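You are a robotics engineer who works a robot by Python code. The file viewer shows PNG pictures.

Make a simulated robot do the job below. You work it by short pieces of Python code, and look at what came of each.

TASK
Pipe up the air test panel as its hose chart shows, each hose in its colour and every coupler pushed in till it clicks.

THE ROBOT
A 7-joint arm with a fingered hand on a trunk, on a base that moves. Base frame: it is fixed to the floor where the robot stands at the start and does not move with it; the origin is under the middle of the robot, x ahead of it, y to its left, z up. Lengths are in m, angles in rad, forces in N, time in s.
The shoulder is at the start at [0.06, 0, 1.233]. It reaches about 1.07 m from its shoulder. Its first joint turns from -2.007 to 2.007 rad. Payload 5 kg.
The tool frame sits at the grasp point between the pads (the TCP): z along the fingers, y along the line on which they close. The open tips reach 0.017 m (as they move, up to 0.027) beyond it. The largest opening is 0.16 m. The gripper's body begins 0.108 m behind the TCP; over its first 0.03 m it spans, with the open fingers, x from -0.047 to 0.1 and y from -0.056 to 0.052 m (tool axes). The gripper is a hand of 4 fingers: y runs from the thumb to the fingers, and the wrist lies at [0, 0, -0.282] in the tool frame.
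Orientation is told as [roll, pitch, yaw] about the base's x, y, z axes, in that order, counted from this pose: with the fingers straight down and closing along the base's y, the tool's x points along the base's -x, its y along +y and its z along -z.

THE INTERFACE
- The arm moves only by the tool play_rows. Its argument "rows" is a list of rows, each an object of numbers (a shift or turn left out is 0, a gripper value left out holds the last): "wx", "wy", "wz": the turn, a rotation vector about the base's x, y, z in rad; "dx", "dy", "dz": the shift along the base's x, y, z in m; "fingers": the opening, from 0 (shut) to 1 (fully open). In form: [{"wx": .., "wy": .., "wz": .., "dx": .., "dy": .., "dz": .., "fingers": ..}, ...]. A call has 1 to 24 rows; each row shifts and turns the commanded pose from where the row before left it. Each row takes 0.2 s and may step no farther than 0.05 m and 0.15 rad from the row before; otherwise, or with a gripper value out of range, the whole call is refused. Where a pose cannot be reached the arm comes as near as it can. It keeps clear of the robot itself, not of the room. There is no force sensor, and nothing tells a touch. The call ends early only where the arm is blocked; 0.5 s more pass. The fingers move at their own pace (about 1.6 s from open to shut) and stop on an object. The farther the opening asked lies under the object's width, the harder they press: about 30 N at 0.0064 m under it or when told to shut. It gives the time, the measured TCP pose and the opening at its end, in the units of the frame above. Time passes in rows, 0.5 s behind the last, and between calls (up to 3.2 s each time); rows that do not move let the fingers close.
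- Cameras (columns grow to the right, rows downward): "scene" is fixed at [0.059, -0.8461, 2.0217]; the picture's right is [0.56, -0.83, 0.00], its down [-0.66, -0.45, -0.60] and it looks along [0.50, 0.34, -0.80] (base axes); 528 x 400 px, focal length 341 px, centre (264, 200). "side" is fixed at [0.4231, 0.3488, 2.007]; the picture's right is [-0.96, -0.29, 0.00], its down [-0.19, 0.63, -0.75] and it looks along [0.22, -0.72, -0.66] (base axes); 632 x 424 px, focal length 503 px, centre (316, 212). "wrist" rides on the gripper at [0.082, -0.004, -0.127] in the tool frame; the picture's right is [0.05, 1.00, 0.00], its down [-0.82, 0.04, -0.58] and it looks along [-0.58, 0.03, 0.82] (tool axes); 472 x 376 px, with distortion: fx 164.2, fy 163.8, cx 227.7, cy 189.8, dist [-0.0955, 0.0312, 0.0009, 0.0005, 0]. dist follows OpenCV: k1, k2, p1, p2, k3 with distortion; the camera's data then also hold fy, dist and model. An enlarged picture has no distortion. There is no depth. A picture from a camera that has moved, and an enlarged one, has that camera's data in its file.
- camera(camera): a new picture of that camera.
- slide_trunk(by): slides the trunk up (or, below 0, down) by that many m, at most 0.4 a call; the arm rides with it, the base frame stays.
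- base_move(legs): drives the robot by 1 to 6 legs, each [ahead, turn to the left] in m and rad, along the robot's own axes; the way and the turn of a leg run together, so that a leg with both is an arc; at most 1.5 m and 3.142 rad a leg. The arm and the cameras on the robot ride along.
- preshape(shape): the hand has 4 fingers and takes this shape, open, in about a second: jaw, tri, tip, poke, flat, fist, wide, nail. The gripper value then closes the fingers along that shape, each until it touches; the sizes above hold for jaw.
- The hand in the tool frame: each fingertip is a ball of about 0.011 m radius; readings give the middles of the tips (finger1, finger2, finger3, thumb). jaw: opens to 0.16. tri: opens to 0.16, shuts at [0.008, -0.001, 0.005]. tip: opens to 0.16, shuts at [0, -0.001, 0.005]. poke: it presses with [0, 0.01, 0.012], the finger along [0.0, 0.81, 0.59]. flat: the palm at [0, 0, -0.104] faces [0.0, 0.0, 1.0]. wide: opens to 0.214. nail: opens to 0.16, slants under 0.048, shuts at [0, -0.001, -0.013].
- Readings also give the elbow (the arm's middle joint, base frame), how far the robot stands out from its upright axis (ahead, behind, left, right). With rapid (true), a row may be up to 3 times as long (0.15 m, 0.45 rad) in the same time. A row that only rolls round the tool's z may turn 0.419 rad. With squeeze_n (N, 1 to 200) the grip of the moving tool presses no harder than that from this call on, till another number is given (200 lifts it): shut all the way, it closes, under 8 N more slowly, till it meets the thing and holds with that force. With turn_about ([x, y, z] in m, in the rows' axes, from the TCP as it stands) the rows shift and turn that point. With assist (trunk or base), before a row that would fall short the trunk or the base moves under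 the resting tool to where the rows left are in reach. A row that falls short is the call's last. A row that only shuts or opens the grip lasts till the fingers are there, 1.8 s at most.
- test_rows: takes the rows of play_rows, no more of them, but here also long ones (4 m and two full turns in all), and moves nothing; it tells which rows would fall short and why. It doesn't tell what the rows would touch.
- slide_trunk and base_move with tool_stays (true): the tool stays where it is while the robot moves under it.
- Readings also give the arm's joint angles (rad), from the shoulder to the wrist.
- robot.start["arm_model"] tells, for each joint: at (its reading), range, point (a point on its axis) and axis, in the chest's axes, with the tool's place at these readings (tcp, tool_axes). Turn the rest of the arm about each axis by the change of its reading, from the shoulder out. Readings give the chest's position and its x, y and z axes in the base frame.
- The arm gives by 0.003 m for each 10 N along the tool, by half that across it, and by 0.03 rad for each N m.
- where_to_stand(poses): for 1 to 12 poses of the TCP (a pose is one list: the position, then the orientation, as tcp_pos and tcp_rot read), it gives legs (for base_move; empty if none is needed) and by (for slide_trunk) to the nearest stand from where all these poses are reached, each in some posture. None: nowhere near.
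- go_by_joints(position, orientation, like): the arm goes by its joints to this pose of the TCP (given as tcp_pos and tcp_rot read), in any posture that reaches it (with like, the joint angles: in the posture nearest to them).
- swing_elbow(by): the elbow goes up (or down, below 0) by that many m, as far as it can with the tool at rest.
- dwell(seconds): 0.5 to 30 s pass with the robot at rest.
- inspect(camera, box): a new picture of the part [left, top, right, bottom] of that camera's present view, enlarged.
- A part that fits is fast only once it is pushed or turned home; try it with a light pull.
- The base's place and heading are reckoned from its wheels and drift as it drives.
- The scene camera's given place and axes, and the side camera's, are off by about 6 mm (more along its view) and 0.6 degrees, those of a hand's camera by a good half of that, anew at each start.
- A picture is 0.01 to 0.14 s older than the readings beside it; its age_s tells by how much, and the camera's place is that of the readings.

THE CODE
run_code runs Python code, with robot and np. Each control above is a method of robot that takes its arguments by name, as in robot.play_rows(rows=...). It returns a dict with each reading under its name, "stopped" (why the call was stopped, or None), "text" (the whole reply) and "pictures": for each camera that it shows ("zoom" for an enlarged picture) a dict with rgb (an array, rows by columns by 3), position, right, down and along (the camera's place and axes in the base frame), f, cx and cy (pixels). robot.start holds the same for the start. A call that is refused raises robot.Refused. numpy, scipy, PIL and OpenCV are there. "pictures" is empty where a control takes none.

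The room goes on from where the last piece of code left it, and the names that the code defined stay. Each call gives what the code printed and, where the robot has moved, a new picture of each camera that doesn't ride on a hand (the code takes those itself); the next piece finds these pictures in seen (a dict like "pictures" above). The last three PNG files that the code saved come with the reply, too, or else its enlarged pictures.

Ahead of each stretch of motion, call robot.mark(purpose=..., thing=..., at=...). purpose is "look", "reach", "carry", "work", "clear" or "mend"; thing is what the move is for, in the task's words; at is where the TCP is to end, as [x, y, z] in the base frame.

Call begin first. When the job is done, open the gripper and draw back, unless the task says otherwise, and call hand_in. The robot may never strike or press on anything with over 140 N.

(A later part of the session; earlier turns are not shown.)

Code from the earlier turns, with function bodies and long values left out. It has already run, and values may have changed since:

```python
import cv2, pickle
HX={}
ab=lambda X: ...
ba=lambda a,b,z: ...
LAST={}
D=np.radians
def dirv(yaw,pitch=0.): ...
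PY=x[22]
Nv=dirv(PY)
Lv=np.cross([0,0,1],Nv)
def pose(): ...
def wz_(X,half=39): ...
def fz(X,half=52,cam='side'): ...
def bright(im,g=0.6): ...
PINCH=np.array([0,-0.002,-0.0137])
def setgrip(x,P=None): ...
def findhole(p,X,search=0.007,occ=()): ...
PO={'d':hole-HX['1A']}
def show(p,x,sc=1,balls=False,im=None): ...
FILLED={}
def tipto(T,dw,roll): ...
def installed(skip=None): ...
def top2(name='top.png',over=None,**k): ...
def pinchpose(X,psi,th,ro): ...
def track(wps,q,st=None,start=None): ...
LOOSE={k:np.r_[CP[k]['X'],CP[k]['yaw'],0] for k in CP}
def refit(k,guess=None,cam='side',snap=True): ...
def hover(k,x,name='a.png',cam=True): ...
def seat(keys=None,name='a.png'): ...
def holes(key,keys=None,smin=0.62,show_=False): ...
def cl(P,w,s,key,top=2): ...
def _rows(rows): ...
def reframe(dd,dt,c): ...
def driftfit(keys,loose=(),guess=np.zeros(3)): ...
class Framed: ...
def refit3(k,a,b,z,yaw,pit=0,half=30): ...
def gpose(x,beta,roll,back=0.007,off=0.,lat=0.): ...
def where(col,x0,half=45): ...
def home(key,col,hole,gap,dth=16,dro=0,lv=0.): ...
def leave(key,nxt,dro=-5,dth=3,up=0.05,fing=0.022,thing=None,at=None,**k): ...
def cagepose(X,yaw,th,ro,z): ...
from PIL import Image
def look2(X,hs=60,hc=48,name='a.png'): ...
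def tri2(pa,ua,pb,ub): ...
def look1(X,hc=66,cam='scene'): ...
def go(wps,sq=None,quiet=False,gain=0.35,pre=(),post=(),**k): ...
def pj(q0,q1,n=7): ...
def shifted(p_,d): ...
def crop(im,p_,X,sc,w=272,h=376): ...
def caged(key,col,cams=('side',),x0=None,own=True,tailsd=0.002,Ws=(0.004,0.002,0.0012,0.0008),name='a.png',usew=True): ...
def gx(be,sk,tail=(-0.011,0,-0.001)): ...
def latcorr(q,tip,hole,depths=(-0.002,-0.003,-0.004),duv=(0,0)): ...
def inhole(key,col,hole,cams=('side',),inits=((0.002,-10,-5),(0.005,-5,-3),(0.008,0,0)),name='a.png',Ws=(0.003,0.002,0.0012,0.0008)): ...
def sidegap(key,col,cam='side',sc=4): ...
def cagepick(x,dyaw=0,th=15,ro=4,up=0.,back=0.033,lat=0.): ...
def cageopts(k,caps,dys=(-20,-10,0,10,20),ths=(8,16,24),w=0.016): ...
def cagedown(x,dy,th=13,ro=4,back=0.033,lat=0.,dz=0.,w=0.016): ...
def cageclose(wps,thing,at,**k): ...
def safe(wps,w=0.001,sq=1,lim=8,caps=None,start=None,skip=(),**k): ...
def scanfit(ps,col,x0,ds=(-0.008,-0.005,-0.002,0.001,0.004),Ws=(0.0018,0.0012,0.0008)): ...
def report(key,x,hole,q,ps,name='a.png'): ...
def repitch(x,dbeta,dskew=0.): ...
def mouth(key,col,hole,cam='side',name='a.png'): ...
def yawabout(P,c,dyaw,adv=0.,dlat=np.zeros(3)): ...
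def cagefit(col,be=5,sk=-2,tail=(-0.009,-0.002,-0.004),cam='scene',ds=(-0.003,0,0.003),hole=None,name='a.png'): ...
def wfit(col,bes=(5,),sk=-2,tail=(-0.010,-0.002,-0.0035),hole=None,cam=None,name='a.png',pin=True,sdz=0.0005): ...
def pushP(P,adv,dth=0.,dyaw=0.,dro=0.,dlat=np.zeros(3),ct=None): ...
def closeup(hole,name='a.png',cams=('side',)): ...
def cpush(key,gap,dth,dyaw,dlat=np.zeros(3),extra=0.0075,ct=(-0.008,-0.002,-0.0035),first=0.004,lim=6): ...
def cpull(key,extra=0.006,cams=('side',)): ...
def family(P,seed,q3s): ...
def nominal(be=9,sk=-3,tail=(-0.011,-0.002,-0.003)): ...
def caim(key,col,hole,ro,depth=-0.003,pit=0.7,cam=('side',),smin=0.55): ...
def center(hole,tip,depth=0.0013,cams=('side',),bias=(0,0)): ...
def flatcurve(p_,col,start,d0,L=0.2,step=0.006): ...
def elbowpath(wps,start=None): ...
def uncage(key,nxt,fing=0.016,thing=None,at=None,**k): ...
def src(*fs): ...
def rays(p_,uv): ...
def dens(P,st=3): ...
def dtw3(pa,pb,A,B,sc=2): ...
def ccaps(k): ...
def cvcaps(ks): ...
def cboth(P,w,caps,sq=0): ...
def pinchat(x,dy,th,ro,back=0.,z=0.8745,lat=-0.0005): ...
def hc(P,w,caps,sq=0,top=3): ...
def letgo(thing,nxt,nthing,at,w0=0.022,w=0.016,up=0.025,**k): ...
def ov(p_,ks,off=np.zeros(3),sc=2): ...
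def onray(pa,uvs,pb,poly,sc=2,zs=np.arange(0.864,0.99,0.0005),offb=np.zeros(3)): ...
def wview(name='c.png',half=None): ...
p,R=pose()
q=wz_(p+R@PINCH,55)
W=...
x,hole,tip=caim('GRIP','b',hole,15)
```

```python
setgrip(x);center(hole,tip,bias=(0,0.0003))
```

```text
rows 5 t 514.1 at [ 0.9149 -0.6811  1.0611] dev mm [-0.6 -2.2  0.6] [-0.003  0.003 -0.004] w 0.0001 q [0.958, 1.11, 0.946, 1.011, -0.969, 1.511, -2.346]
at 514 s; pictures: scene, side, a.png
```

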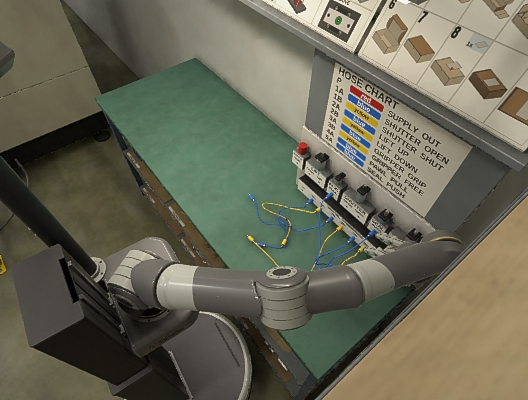

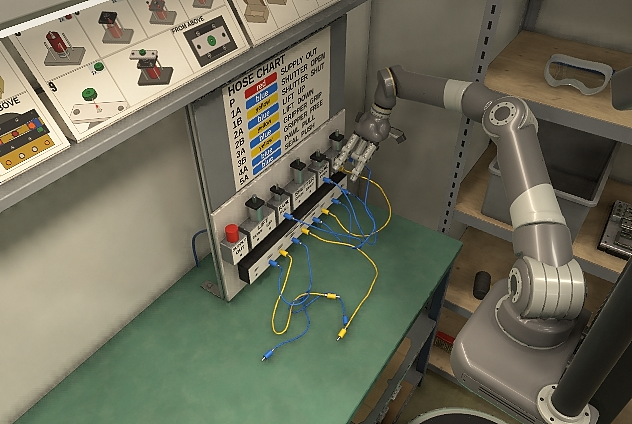

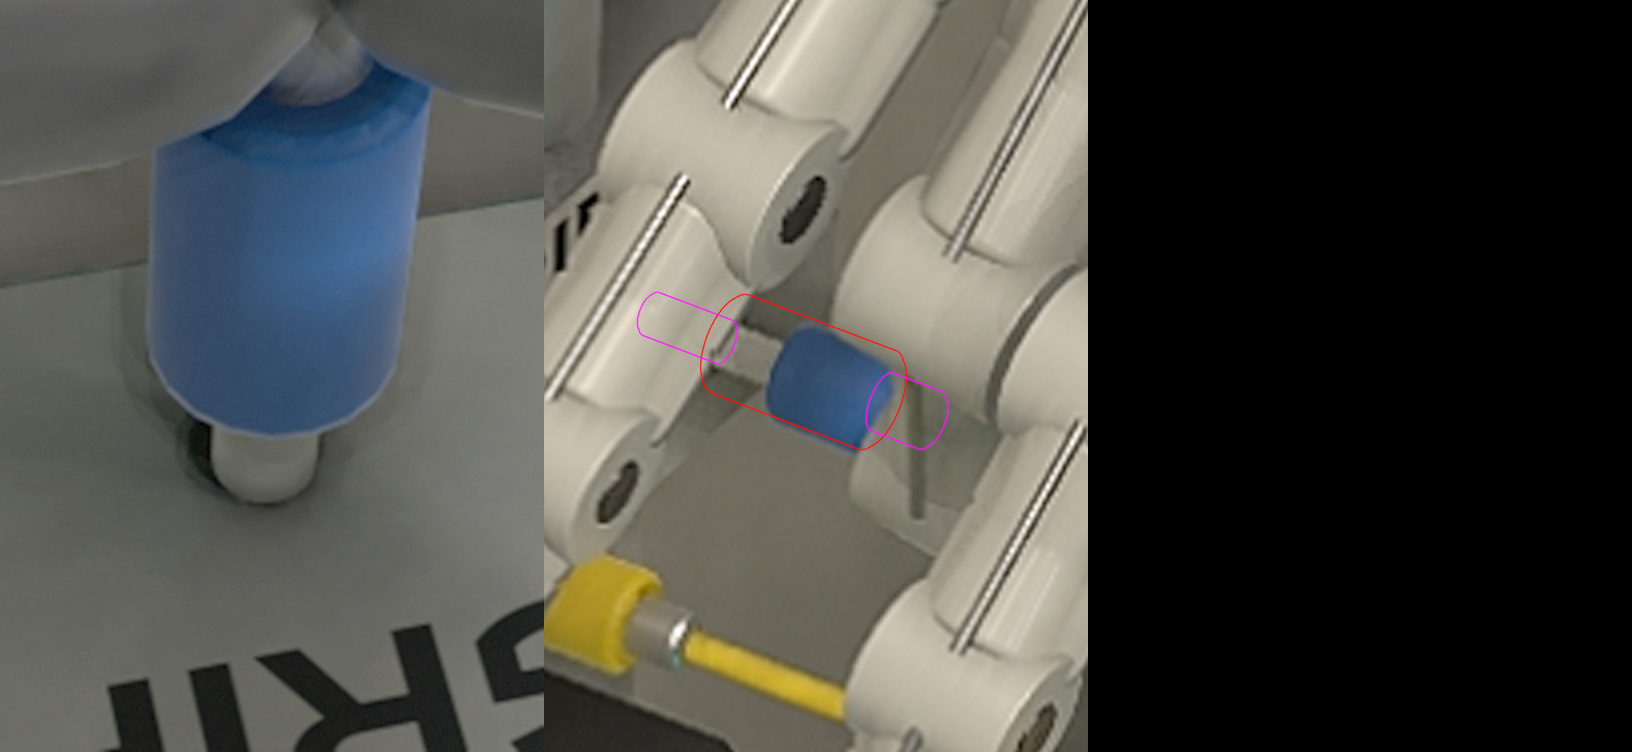

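```python
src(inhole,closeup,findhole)
x,tip=wfit('b',(8.4,),-0.8,(-0.0115,-0.0025,-0.0035),hole=hole,cam=('side',),sdz=0.0002)
```

```text
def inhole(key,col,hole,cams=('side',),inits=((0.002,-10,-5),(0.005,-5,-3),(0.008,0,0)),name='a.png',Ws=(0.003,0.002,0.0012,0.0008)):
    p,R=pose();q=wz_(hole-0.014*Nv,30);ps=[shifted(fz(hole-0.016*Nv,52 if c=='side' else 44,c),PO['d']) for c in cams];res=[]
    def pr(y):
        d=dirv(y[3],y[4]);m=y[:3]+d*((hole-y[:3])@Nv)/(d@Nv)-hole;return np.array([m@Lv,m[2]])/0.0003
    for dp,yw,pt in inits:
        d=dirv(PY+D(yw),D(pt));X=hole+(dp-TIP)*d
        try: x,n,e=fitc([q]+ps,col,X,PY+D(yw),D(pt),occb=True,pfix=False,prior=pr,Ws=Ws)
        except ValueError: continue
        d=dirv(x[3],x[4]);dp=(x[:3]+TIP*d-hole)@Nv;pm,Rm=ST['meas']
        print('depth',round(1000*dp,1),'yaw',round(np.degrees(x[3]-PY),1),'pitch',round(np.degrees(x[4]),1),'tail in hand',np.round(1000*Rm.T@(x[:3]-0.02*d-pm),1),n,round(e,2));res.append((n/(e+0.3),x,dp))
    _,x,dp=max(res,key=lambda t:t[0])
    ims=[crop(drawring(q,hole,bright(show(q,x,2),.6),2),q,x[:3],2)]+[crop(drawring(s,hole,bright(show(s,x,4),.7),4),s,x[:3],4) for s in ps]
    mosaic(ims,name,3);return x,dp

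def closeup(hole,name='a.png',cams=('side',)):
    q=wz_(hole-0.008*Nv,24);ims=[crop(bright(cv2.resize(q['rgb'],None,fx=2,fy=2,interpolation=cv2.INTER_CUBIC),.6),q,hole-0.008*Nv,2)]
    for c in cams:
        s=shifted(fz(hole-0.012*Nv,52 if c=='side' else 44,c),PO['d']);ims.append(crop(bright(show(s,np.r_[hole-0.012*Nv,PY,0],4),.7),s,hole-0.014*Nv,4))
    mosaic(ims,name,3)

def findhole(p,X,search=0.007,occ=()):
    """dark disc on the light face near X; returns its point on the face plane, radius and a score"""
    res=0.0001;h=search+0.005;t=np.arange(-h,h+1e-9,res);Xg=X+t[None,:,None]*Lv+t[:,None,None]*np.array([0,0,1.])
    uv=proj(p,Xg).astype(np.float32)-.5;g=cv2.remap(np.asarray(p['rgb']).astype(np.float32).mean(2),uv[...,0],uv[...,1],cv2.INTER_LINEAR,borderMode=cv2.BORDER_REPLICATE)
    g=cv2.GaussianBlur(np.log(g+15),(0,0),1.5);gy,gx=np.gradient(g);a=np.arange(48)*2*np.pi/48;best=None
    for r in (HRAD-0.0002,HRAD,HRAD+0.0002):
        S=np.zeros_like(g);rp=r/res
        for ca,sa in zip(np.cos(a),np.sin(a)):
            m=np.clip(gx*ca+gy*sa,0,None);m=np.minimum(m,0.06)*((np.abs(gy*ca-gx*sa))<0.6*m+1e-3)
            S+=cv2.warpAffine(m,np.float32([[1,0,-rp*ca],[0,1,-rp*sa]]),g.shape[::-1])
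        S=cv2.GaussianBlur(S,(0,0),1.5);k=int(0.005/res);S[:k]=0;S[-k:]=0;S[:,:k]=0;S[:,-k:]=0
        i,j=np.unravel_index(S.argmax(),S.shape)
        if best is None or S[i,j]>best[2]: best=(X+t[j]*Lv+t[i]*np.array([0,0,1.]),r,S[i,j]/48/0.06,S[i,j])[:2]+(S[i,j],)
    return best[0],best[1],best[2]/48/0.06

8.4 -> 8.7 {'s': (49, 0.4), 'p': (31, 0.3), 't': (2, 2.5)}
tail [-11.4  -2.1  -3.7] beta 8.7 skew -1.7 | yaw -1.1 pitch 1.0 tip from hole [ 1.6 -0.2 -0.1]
at 514 s; pictures: a.png
```

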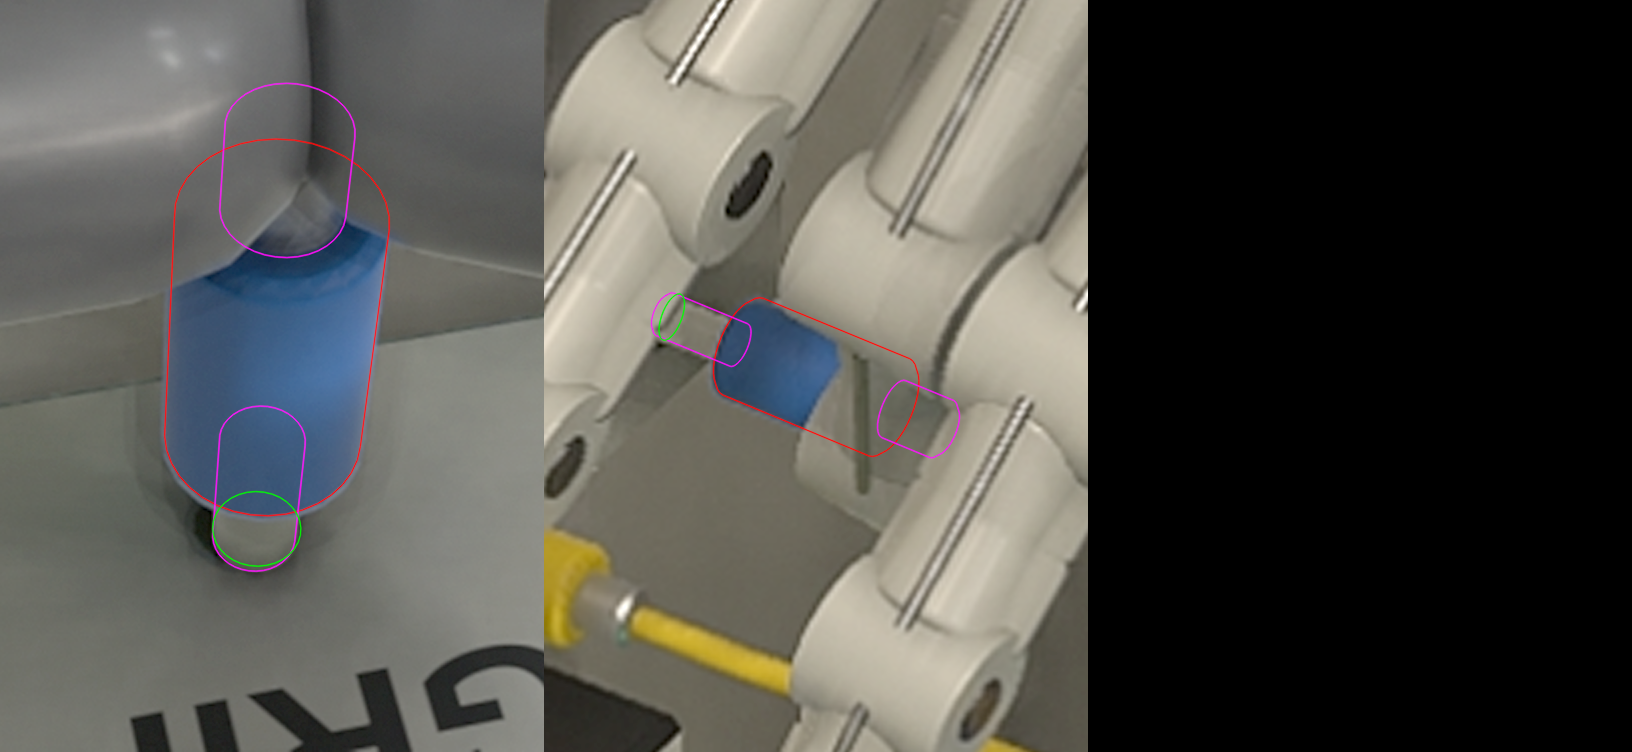

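```python
p,R=pose();go([(p+ba(0.0,-0.0012,-0.0006),R,0.0015)],gain=0,ease=False,post=[{}]);closeup(hole)
```

```text
rows 2 t 514.8 at [ 0.9149 -0.6823  1.0605] dev mm [-0.4 -1.2  0.8] [-0.004  0.002 -0.004] w 0.0001 q [0.958, 1.11, 0.946, 1.009, -0.969, 1.511, -2.347]
at 515 s; pictures: scene, side, a.png
```

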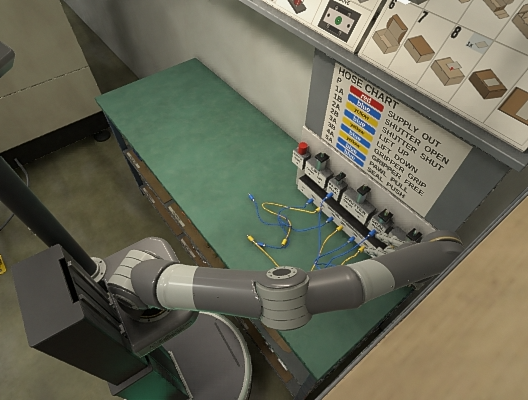

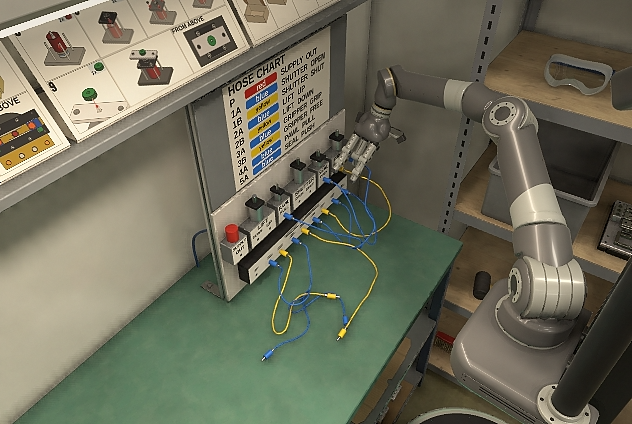

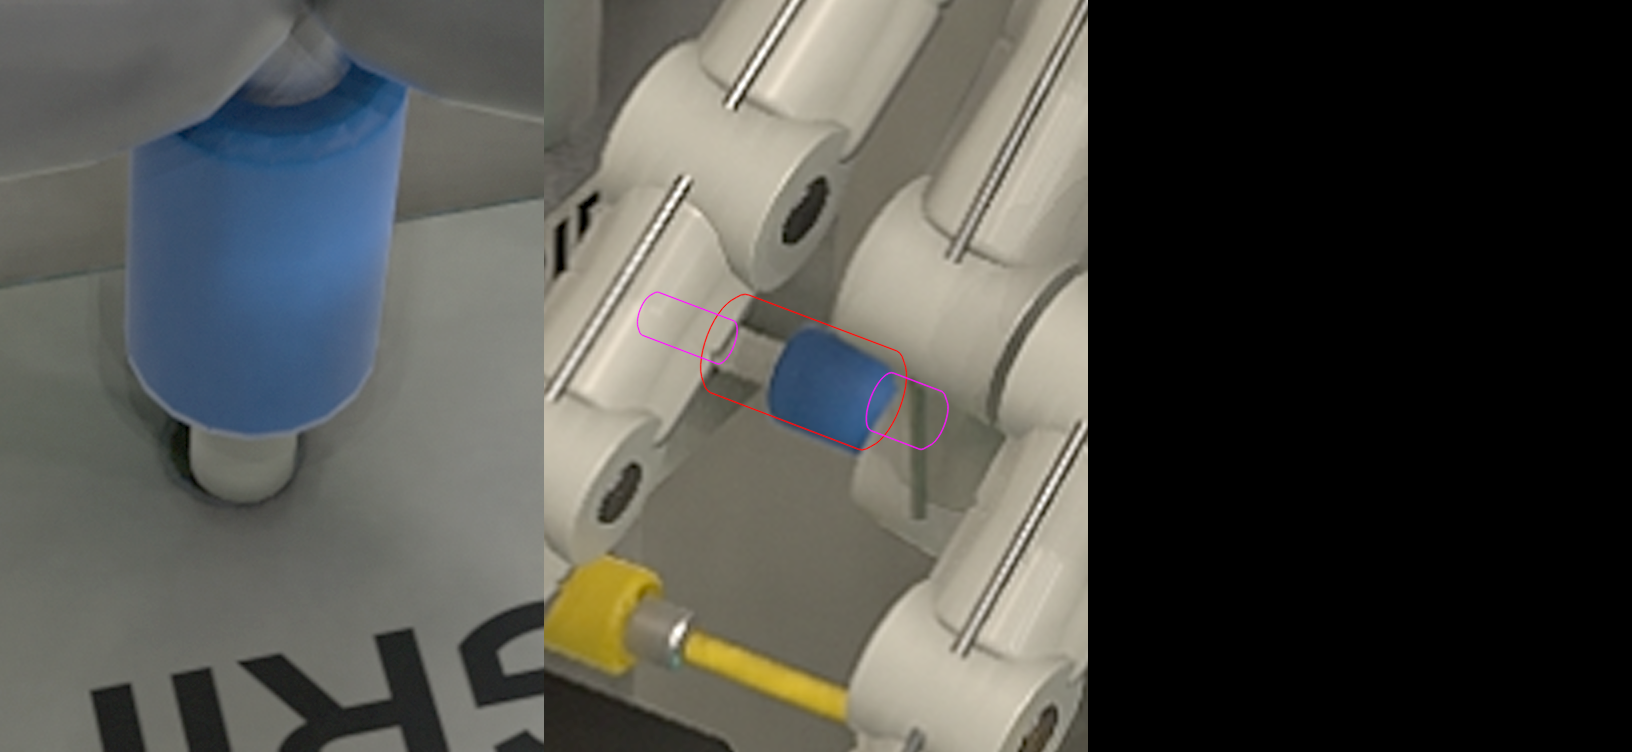

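```python
cpush('GRIP',0.0107,6,5,ba(0,-0.0008,0.0005),extra=0.008)
```

```text
[[(12.8, 'front', 'seal'), (13.2, 'front', 'gripper')], [(14.3, 'front', 'seal'), (15.5, 'front', 'gripper')], [(9.4, 'front', 'seal'), (10.9, 'front', 'gripper')]]
rows 9 t 517.1 at [ 0.9339 -0.6835  1.0603] dev mm [-4.6 -3.3 -0.8] [ 0.002  0.001 -0.003] w 0.0001 q [0.986, 1.143, 0.991, 1.004, -0.939, 1.44, -2.417]
[[0.0303, 0.1111, -0.0046], [0.0004, 0.0078, -0.0101], [-0.0291, 0.1131, -0.0047], [0.0006, -0.0123, -0.0123]]
at 517 s; pictures: scene, side, a.png
```

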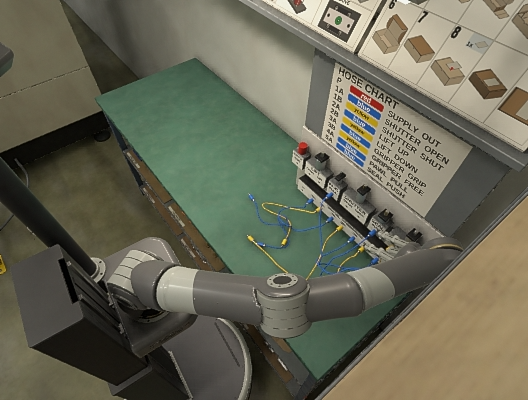

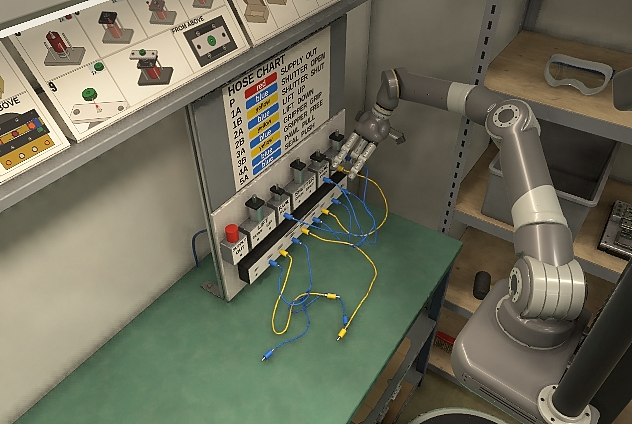

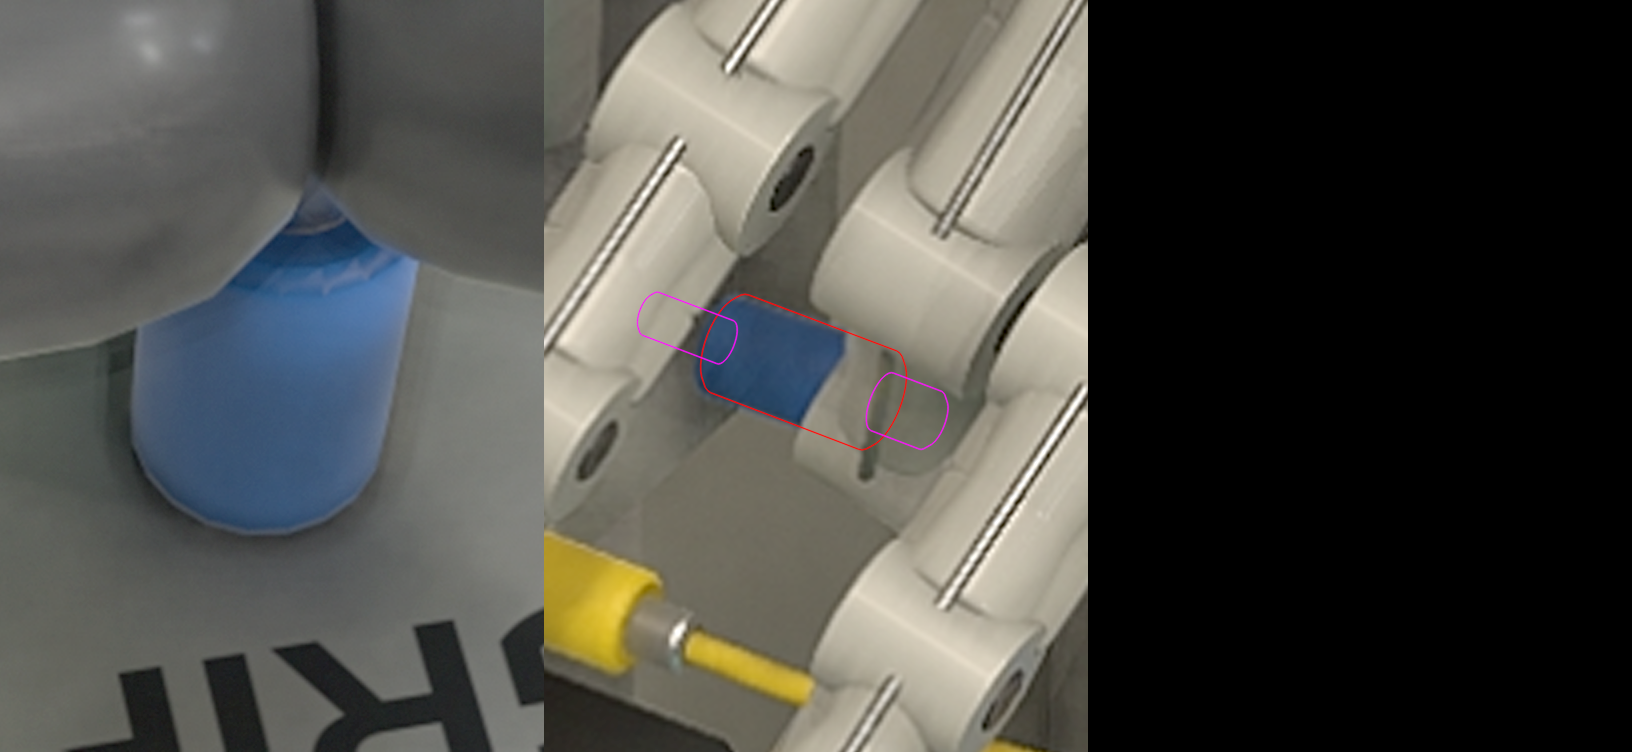

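```python
cpull('GRIP',0.007);print(LAST['fingertips'])
```

```text
rows 5 t 518.6 at [ 0.9222 -0.6835  1.0603] dev mm [ 2.9 -0.7  0.5] [ 0.    -0.002  0.001] w 0.0001 q [1.009, 1.126, 0.997, 1.045, -0.929, 1.419, -2.407]
hand came back 4.1 elbow [ 0.48 -0.63  1.38]
[[0.0306, 0.107, -0.0007], [0.0, 0.0073, -0.0099], [-0.0296, 0.1069, -0.0021], [0.0002, -0.0126, -0.0118]]
at 519 s; pictures: scene, side, a.png
```

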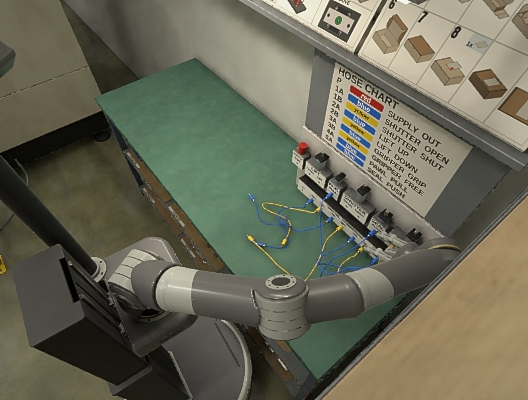

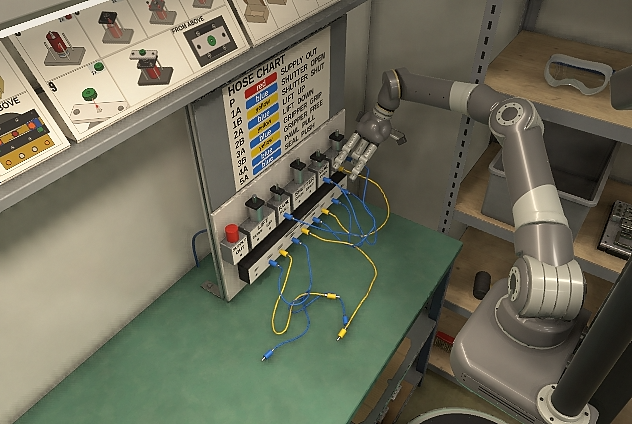

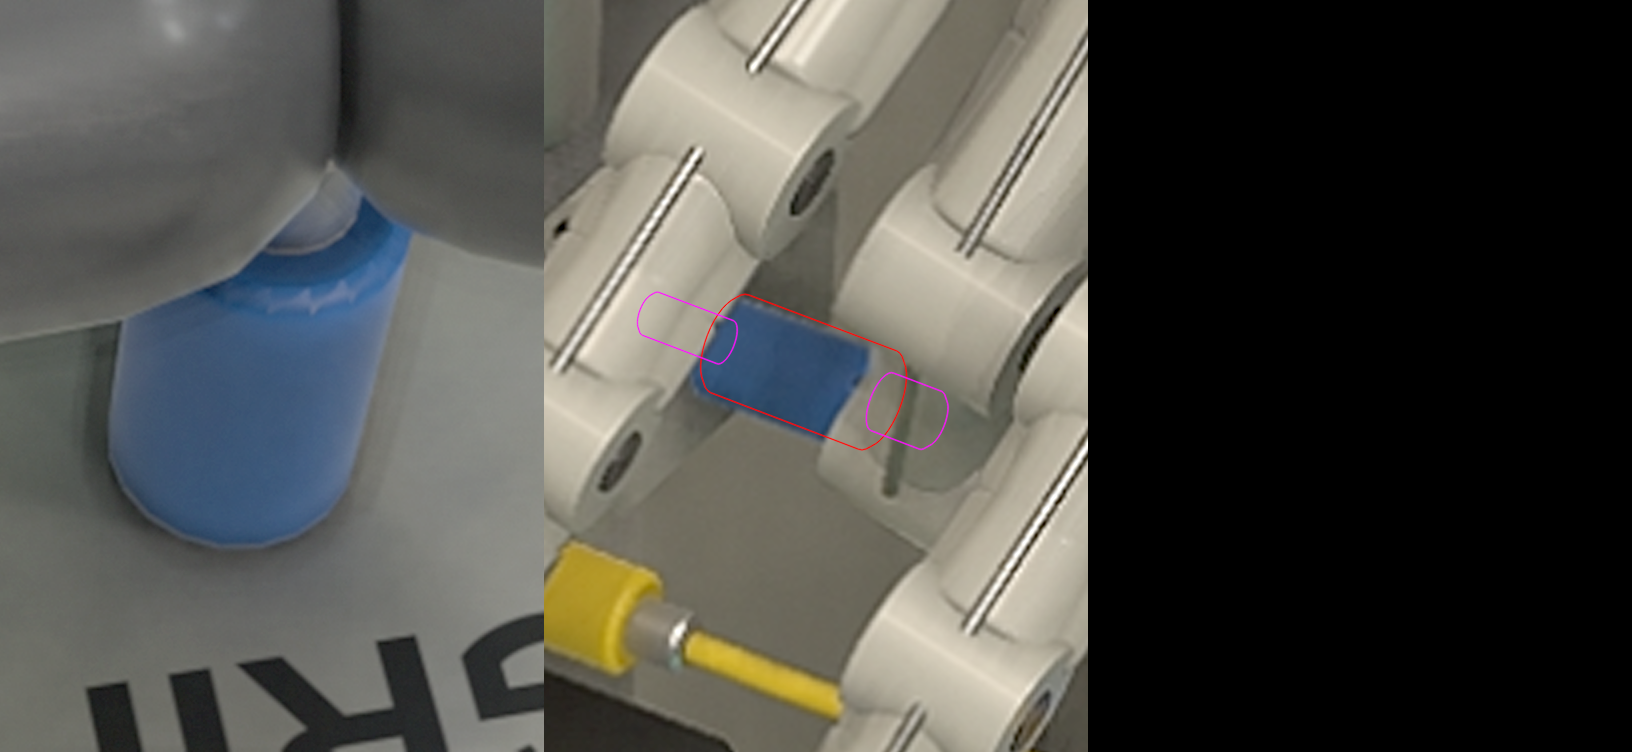

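```python
FILLED['GRIP']='b'
ims=refit3('Y3b',0.785,-0.325,0.871,200)
refit('Y1a',(0.695,-0.24,90));refit('B2b');refit('B1a')
X=ba(0.82,-0.29,0.875);pa=fz(X,45);pb=fz(X,36,'scene')
Image.fromarray(ov(pa,[])).save('a.png');Image.fromarray(ov(pb,[])).save('b.png')
```

```text
Y3b [ 0.7856 -0.326   0.8716] 205.7 -2.5 {'s': (70, 0.6), 'p': (60, 0.1), 't': (20, 0.8)}
Y1a side [ 0.6939 -0.2362] 90.5 80 0.4
B2b side [ 0.7073 -0.2757] 131.9 68 0.54
B1a side [ 0.8172 -0.0752] 79.5 81 0.49
at 519 s; pictures: a.png, b.png
```

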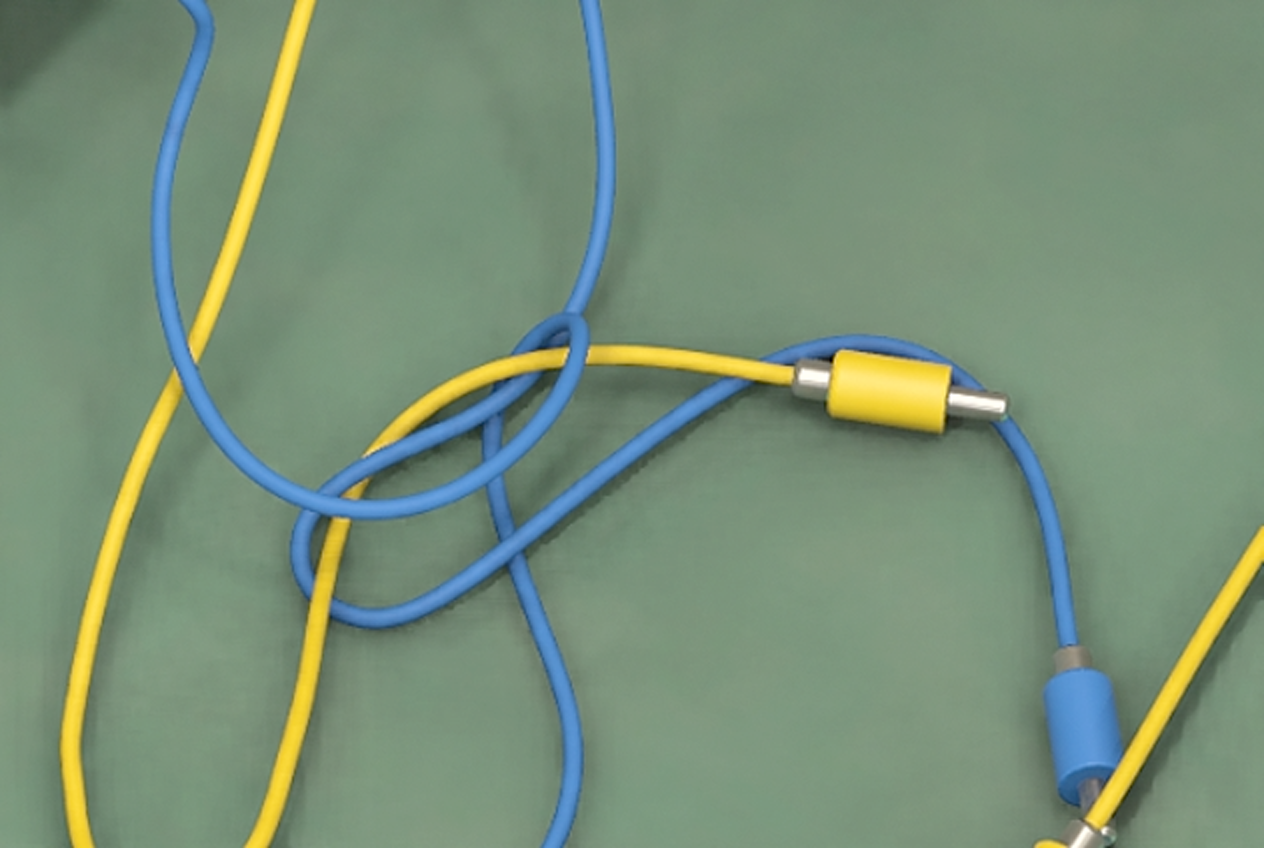

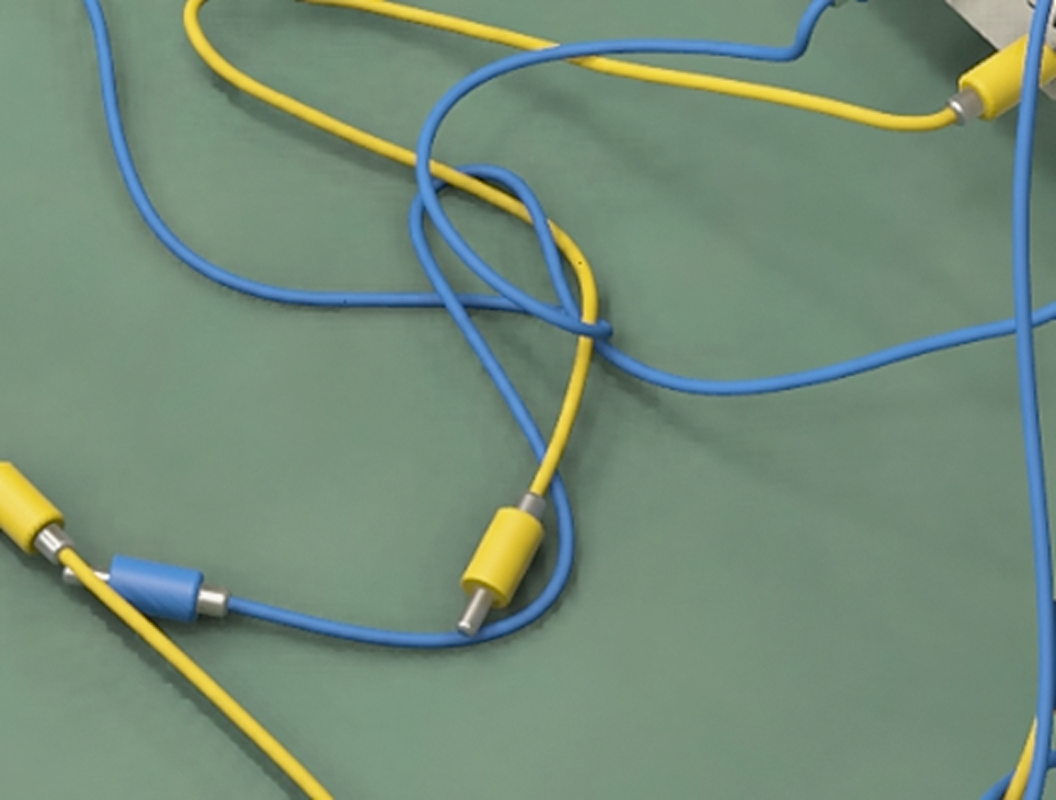

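```python
PL={'Y3o':([(320,620),(340,520),(375,450),(440,398),(520,362),(620,354),(700,362),(790,375)],[(440,168),(500,198),(555,237),(585,275),(589,330),(575,400),(558,450),(538,493)]),
 'B2o':([(400,614),(470,582),(560,508),(660,432),(750,378),(830,348),(900,348),(960,375),(1015,435),(1050,520),(1068,642)],[(418,235),(440,285),(480,345),(520,410),(548,465),(565,520),(562,570),(530,612),(460,639),(370,634),(230,604)]),
 'B1u':([(200,30),(172,130),(162,230),(180,350),(230,450),(310,498),(390,510),(480,475),(550,405),(580,340)],[(790,52),(680,46),(560,50),(470,85),(428,140),(428,200),(460,255),(520,300),(580,326),(607,328)]),
 'B2i':([(590,0),(603,100),(604,220),(580,300)],[(930,345),(820,378),(700,387),(605,350)]),
 'B1l':([(497,400),(497,490),(520,570),(560,670),(572,760),(555,845)],[(530,305),(450,300),(370,299),(290,296),(220,278),(165,240)])}
CV={}
for k,(A,B) in PL.items():
    CV[k]=dtw3(pa,pb,A,B);print(k,np.round(np.array([ab(x) for x in CV[k][::2]]),3).tolist())
X=ba(0.85,-0.46,0.94);pa2=fz(X,62);pb2=fz(X,62,'scene')
Image.fromarray(ov(pa2,[])).save('a.png');Image.fromarray(ov(pb2,[])).save('b.png')
```

```text
Y3o [[0.853, -0.218, 0.866], [0.857, -0.23, 0.87], [0.864, -0.244, 0.865], [0.867, -0.258, 0.865], [0.861, -0.267, 0.873], [0.855, -0.281, 0.875], [0.844, -0.292, 0.877], [0.831, -0.302, 0.876], [0.818, -0.311, 0.873]]
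B2o [[0.838, -0.23, 0.863], [0.831, -0.242, 0.866], [0.827, -0.257, 0.869], [0.824, -0.273, 0.87], [0.821, -0.289, 0.87], [0.817, -0.304, 0.868], [0.811, -0.319, 0.868], [0.803, -0.332, 0.868], [0.789, -0.34, 0.867], [0.773, -0.34, 0.867], [0.759, -0.333, 0.867], [0.747, -0.323, 0.868], [0.736, -0.311, 0.87], [0.726, -0.298, 0.871]]
B1u [[0.923, -0.281, 0.935], [0.925, -0.272, 0.922], [0.919, -0.26, 0.914], [0.91, -0.247, 0.91], [0.899, -0.236, 0.907], [0.887, -0.226, 0.904], [0.873, -0.22, 0.901], [0.857, -0.219, 0.9], [0.842, -0.225, 0.899], [0.832, -0.237, 0.899], [0.826, -0.251, 0.901], [0.83, -0.264, 0.893], [0.834, -0.279, 0.89], [0.841, -0.291, 0.886]]
B2i [[0.893, -0.361, 0.902], [0.879, -0.353, 0.906], [0.87, -0.344, 0.897], [0.861, -0.333, 0.889], [0.853, -0.32, 0.883], [0.848, -0.306, 0.88]]
B1l [[0.843, -0.273, 0.878], [0.842, -0.265, 0.866], [0.83, -0.254, 0.866], [0.818, -0.244, 0.866], [0.805, -0.235, 0.867], [0.794, -0.223, 0.865], [0.786, -0.21, 0.864], [0.779, -0.198, 0.87]]
at 519 s; pictures: a.png, b.png
```

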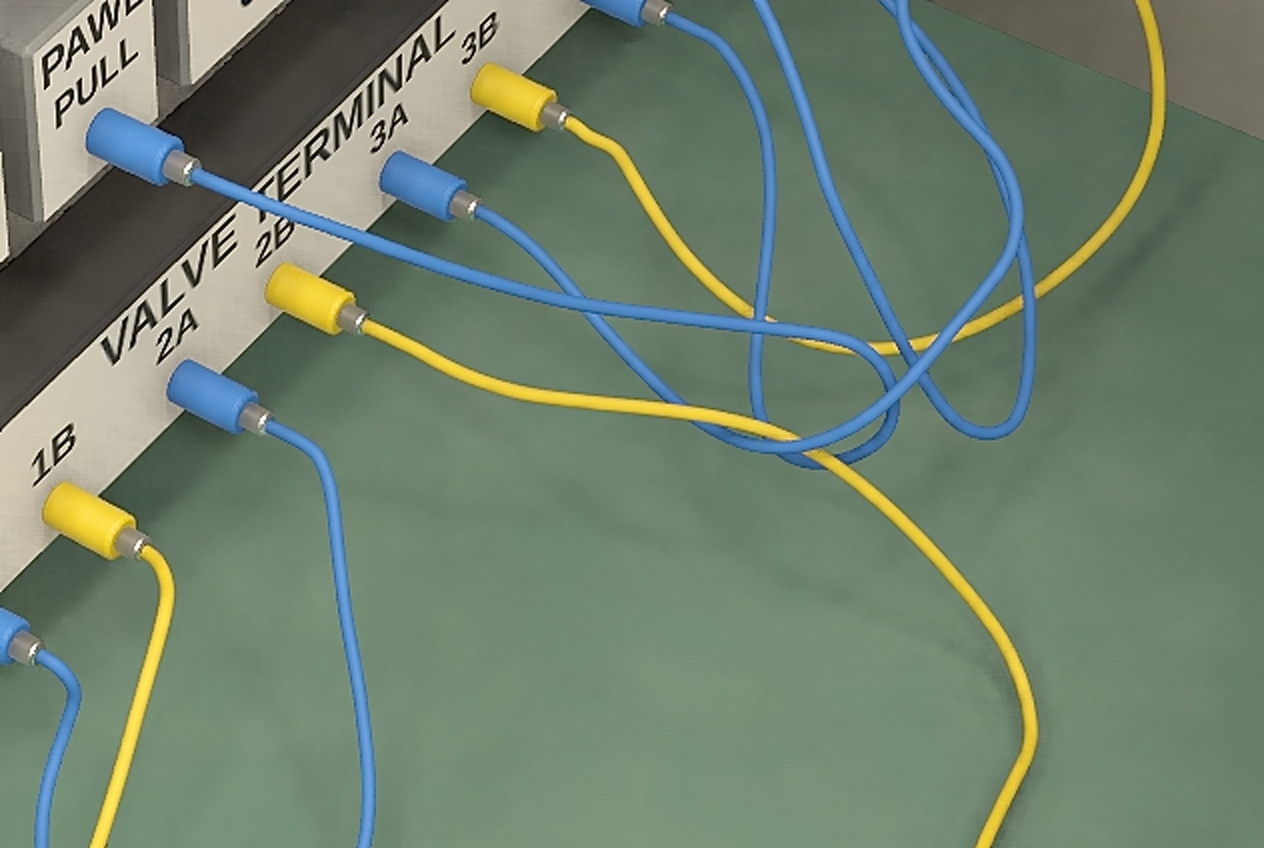

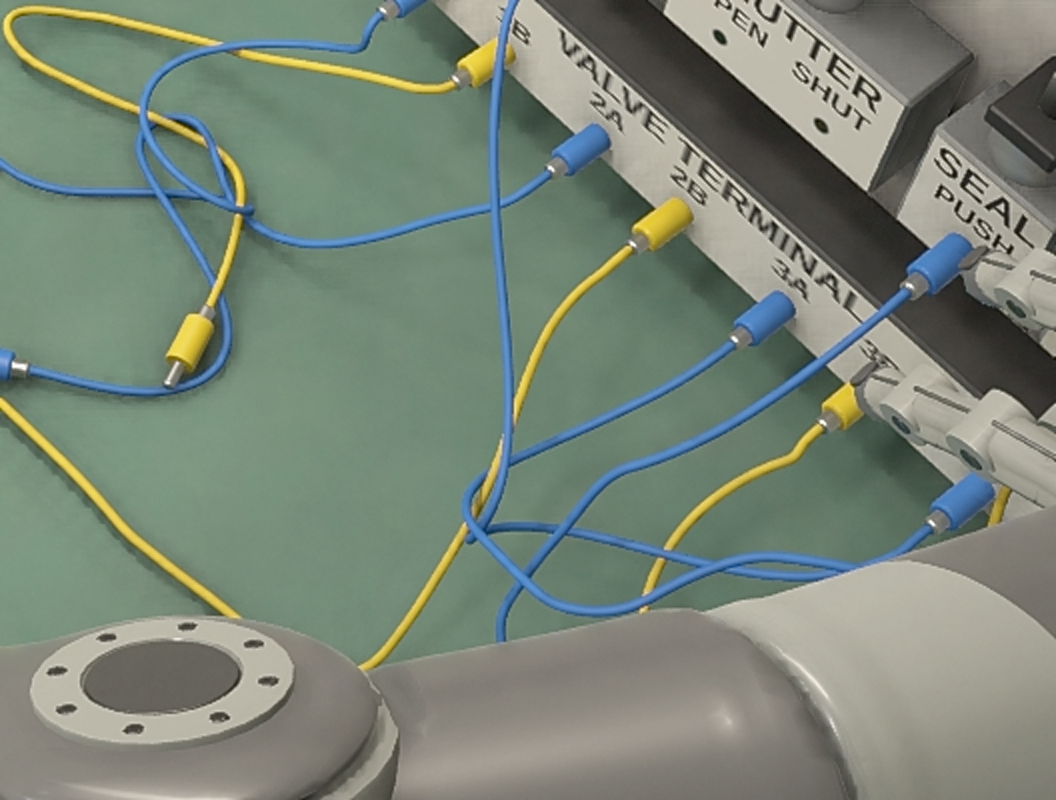

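```python
CV['B4']=dtw3(pa2,pb2,[(260,205),(370,243),(480,277),(600,305),(740,323),(830,334),(875,360),(893,405),(870,448),(820,464)],[(512,5),(500,70),(495,150),(497,240),(505,340),(508,420),(503,480),(492,515),(478,535),(470,542)])
CV['Y1']=dtw3(pa2,pb2,[(368,327),(440,365),(520,393),(620,404),(720,418),(800,447),(880,505),(960,585),(1015,665),(1030,740)],[(628,252),(580,290),(545,335),(522,395),(505,450),(480,510),(445,570),(410,625),(380,660),(362,668)])
for k in('B4','Y1'): print(k,np.round(np.array([ab(x) for x in CV[k][::3]]),3).tolist())
caps=cvcaps(['B1u','B2i','B1l','B4','Y1'])+ccaps('B2b')+ccaps('Y1a')
x=LOOSE['Y3b'].copy();x[3]-=2*np.pi;x[:3]+=PO['d']*[1,1,0];print(np.degrees(x[3]-PY))
for dy in(-25,-15,0):
    P_=cagepick(x,dy,12,4,0.0045,0.031);print(dy,hc(P_,0.016,caps,top=3),hc(P_,0.016,cvcaps(['B2o']),top=2),cl(P_,0.016,0,None,1))
```

```text
B4 [[0.914, -0.364, 1.063], [0.897, -0.376, 1.052], [0.883, -0.391, 1.039], [0.87, -0.406, 1.026], [0.858, -0.423, 1.013], [0.846, -0.44, 1.001], [0.834, -0.457, 0.99], [0.82, -0.474, 0.981], [0.804, -0.49, 0.972], [0.79, -0.497, 0.955], [0.792, -0.492, 0.933]]
Y1 [[0.932, -0.439, 0.947], [0.909, -0.439, 0.946], [0.885, -0.443, 0.944], [0.863, -0.452, 0.945], [0.842, -0.464, 0.943], [0.822, -0.476, 0.937], [0.802, -0.484, 0.927], [0.783, -0.489, 0.913], [0.766, -0.493, 0.897], [0.748, -0.494, 0.881], [0.738, -0.488, 0.862]]
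-154.2683131563215
-25 [(-7.8, 'thumb', 'B1u'), (5.2, 'thumb', 'B1l'), (17.9, 'thumb', 'B2i')] [(-3.9, 'thumb', 'B2o'), (1.7, 'finger', 'B2o')] [(3.4, 'thumb', 'bench')]
-15 [(2.3, 'thumb', 'B1u'), (9.0, 'thumb', 'B1l'), (16.3, 'rear', 'B2i')] [(-1.9, 'thumb', 'B2o'), (3.6, 'finger', 'B2o')] [(3.4, 'thumb', 'bench')]
0 [(5.0, 'rear', 'B2i'), (13.5, 'finger', 'B2i'), (17.0, 'thumb', 'B1l')] [(1.5, 'thumb', 'B2o'), (6.4, 'finger', 'B2o')] [(3.4, 'thumb', 'bench')]
at 519 s; pictures: none, as the robot has not moved
```

```python
HV=cagepick(x,-5,12,3,0.05,0.028);HV=(HV[0]-0.008*Nv,HV[1])
W=[pinchpose(ba(0.84,-0.665,1.125),0,14,12),pinchpose(ba(0.77,-0.55,1.11),-50,6,4),pinchpose(ba(0.745,-0.40,1.05),-115,8,3),HV]
caps=cvcaps(['B1u','B2i','B1l','B4','Y1'])
p,R=pose();P1=(p-0.022*R[:,2]-0.002*Nv,R,0.012)
ok=safe([P1]+W,w=0.016,sq=0,caps=installed('GRIP')+caps);elbowpath([P1]+W);print(ok)
nominal(11,-2)
W3=[cagepick(x,-5,12,3,0.005,0.031),pinchpose(ba(0.72,-0.37,0.905),-145,10,4),pinchpose(ba(0.65,-0.44,0.93),-110,8,4),pinchpose(ba(0.70,-0.50,1.02),-50,10,8),pinchpose(ba(0.81,-0.49,1.085),-8,12,14),tipto(HX['SHUT']+PO['d']-0.018*Nv,dirv(PY,D(1.5)),D(16))]
print(track([P1]+W+W3,np.array(LAST['joint angles']),start=pose()));E=elbowpath([P1]+W+W3)
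```

```text
clear 84 [(-11.6, 71, 'rear', 'B4'), (-8.3, 76, 'front', 'B4'), (5.6, 80, 'rear', 'Y1'), (25.8, 0, 'front', 'seal')]
track [ 0.04  0.8   0.28  1.72 -0.68  1.02  1.33] (np.float64(0.0), np.float64(0.51), np.float64(0.15))
12 rows: every row is in reach
elbow b min -0.632 end [ 0.59 -0.36  1.47]
False
(array([ 0.981 ,  0.8675,  1.011 ,  1.6023, -0.7584,  1.0441, -1.8879]), np.float64(0.0), np.float64(0.19), np.float64(0.17))
elbow b min -0.632 end [ 0.47 -0.58  1.47]
at 519 s; pictures: scene, side
```

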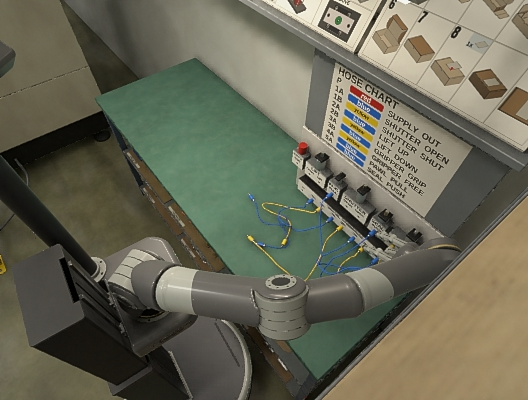

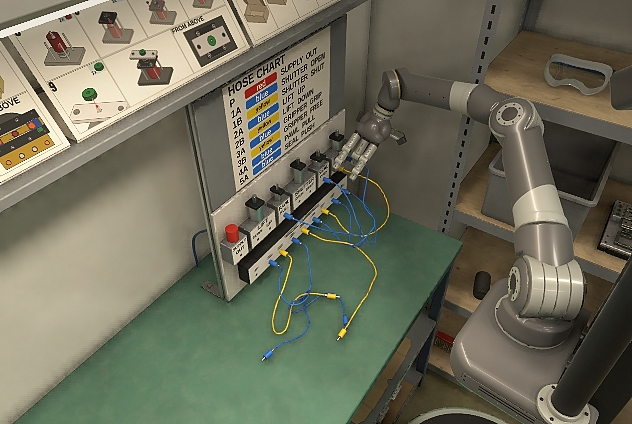

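```python
HV=cagepick(x,-5,12,3,0.036,0.028);HV=(HV[0]+ba(-0.012,0.008,0),HV[1])
W=[pinchpose(ba(0.84,-0.665,1.125),0,14,12),pinchpose(ba(0.765,-0.53,1.11),-50,6,4),pinchpose(ba(0.715,-0.35,1.04),-120,6,3),pinchpose(ba(0.735,-0.29,0.945),-157,10,3),HV]
ok=safe([P1]+W,w=0.016,sq=0,caps=installed('GRIP')+caps);elbowpath([P1]+W);print(ok)
if ok:
    uncage('GRIP',W,thing='tail of the yellow 1B coupler',at=W3[0][0])
    seat(['GRIP','FREE','3A'],'b.png')
    x,im=hover('Y3b',x);Image.fromarray(cv2.resize(im,None,fx=2,fy=2)).save('a.png')
```

```text
clear 92 [(22.0, 69, 'rear', 'B4'), (25.8, 0, 'front', 'seal'), (27.5, 0, 'front', 'cse'), (28.3, 91, 'thumb', 'B1u')]
track [ 0.03  0.83  0.28  1.73 -0.68  0.99  1.36] (np.float64(0.0), np.float64(0.41), np.float64(0.15))
13 rows: every row is in reach
elbow b min -0.632 end [ 0.6  -0.35  1.47]
True
clear 92 [(25.8, 0, 'front', 'seal'), (27.5, 0, 'front', 'cse'), (29.5, 0, 'front', 'gripper'), (33.6, 1, 'front', 'cg')]
track [ 0.03  0.83  0.28  1.73 -0.68  0.99  1.36] (np.float64(0.0), np.float64(0.41), np.float64(0.15))
13 rows: every row is in reach
rows 26 t 526.0 at [ 0.799  -0.3074  0.8974] dev mm [ 0.8 -2.5  0.5] [ 0.002  0.003 -0.002] w 0.0145 q [0.143, 0.855, 0.428, 1.735, -0.833, 1.031, 1.45]
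GRIP [(-0.2, 76, 0.37), (-0.2, 76, 0.37), None]
FREE [(-0.3, 76, 0.48), (-0.3, 76, 0.48), None]
3A [(0.3, 87, 0.31), (0.2, 76, 0.32), (-0.1, 12, 0.85)]
hover fit [ 0.7837 -0.3234  0.8701] -157.2 72 0.76 shift [-3.5 -0.3 -1.5]
at 526 s; pictures: scene, side, b.png, a.png
```

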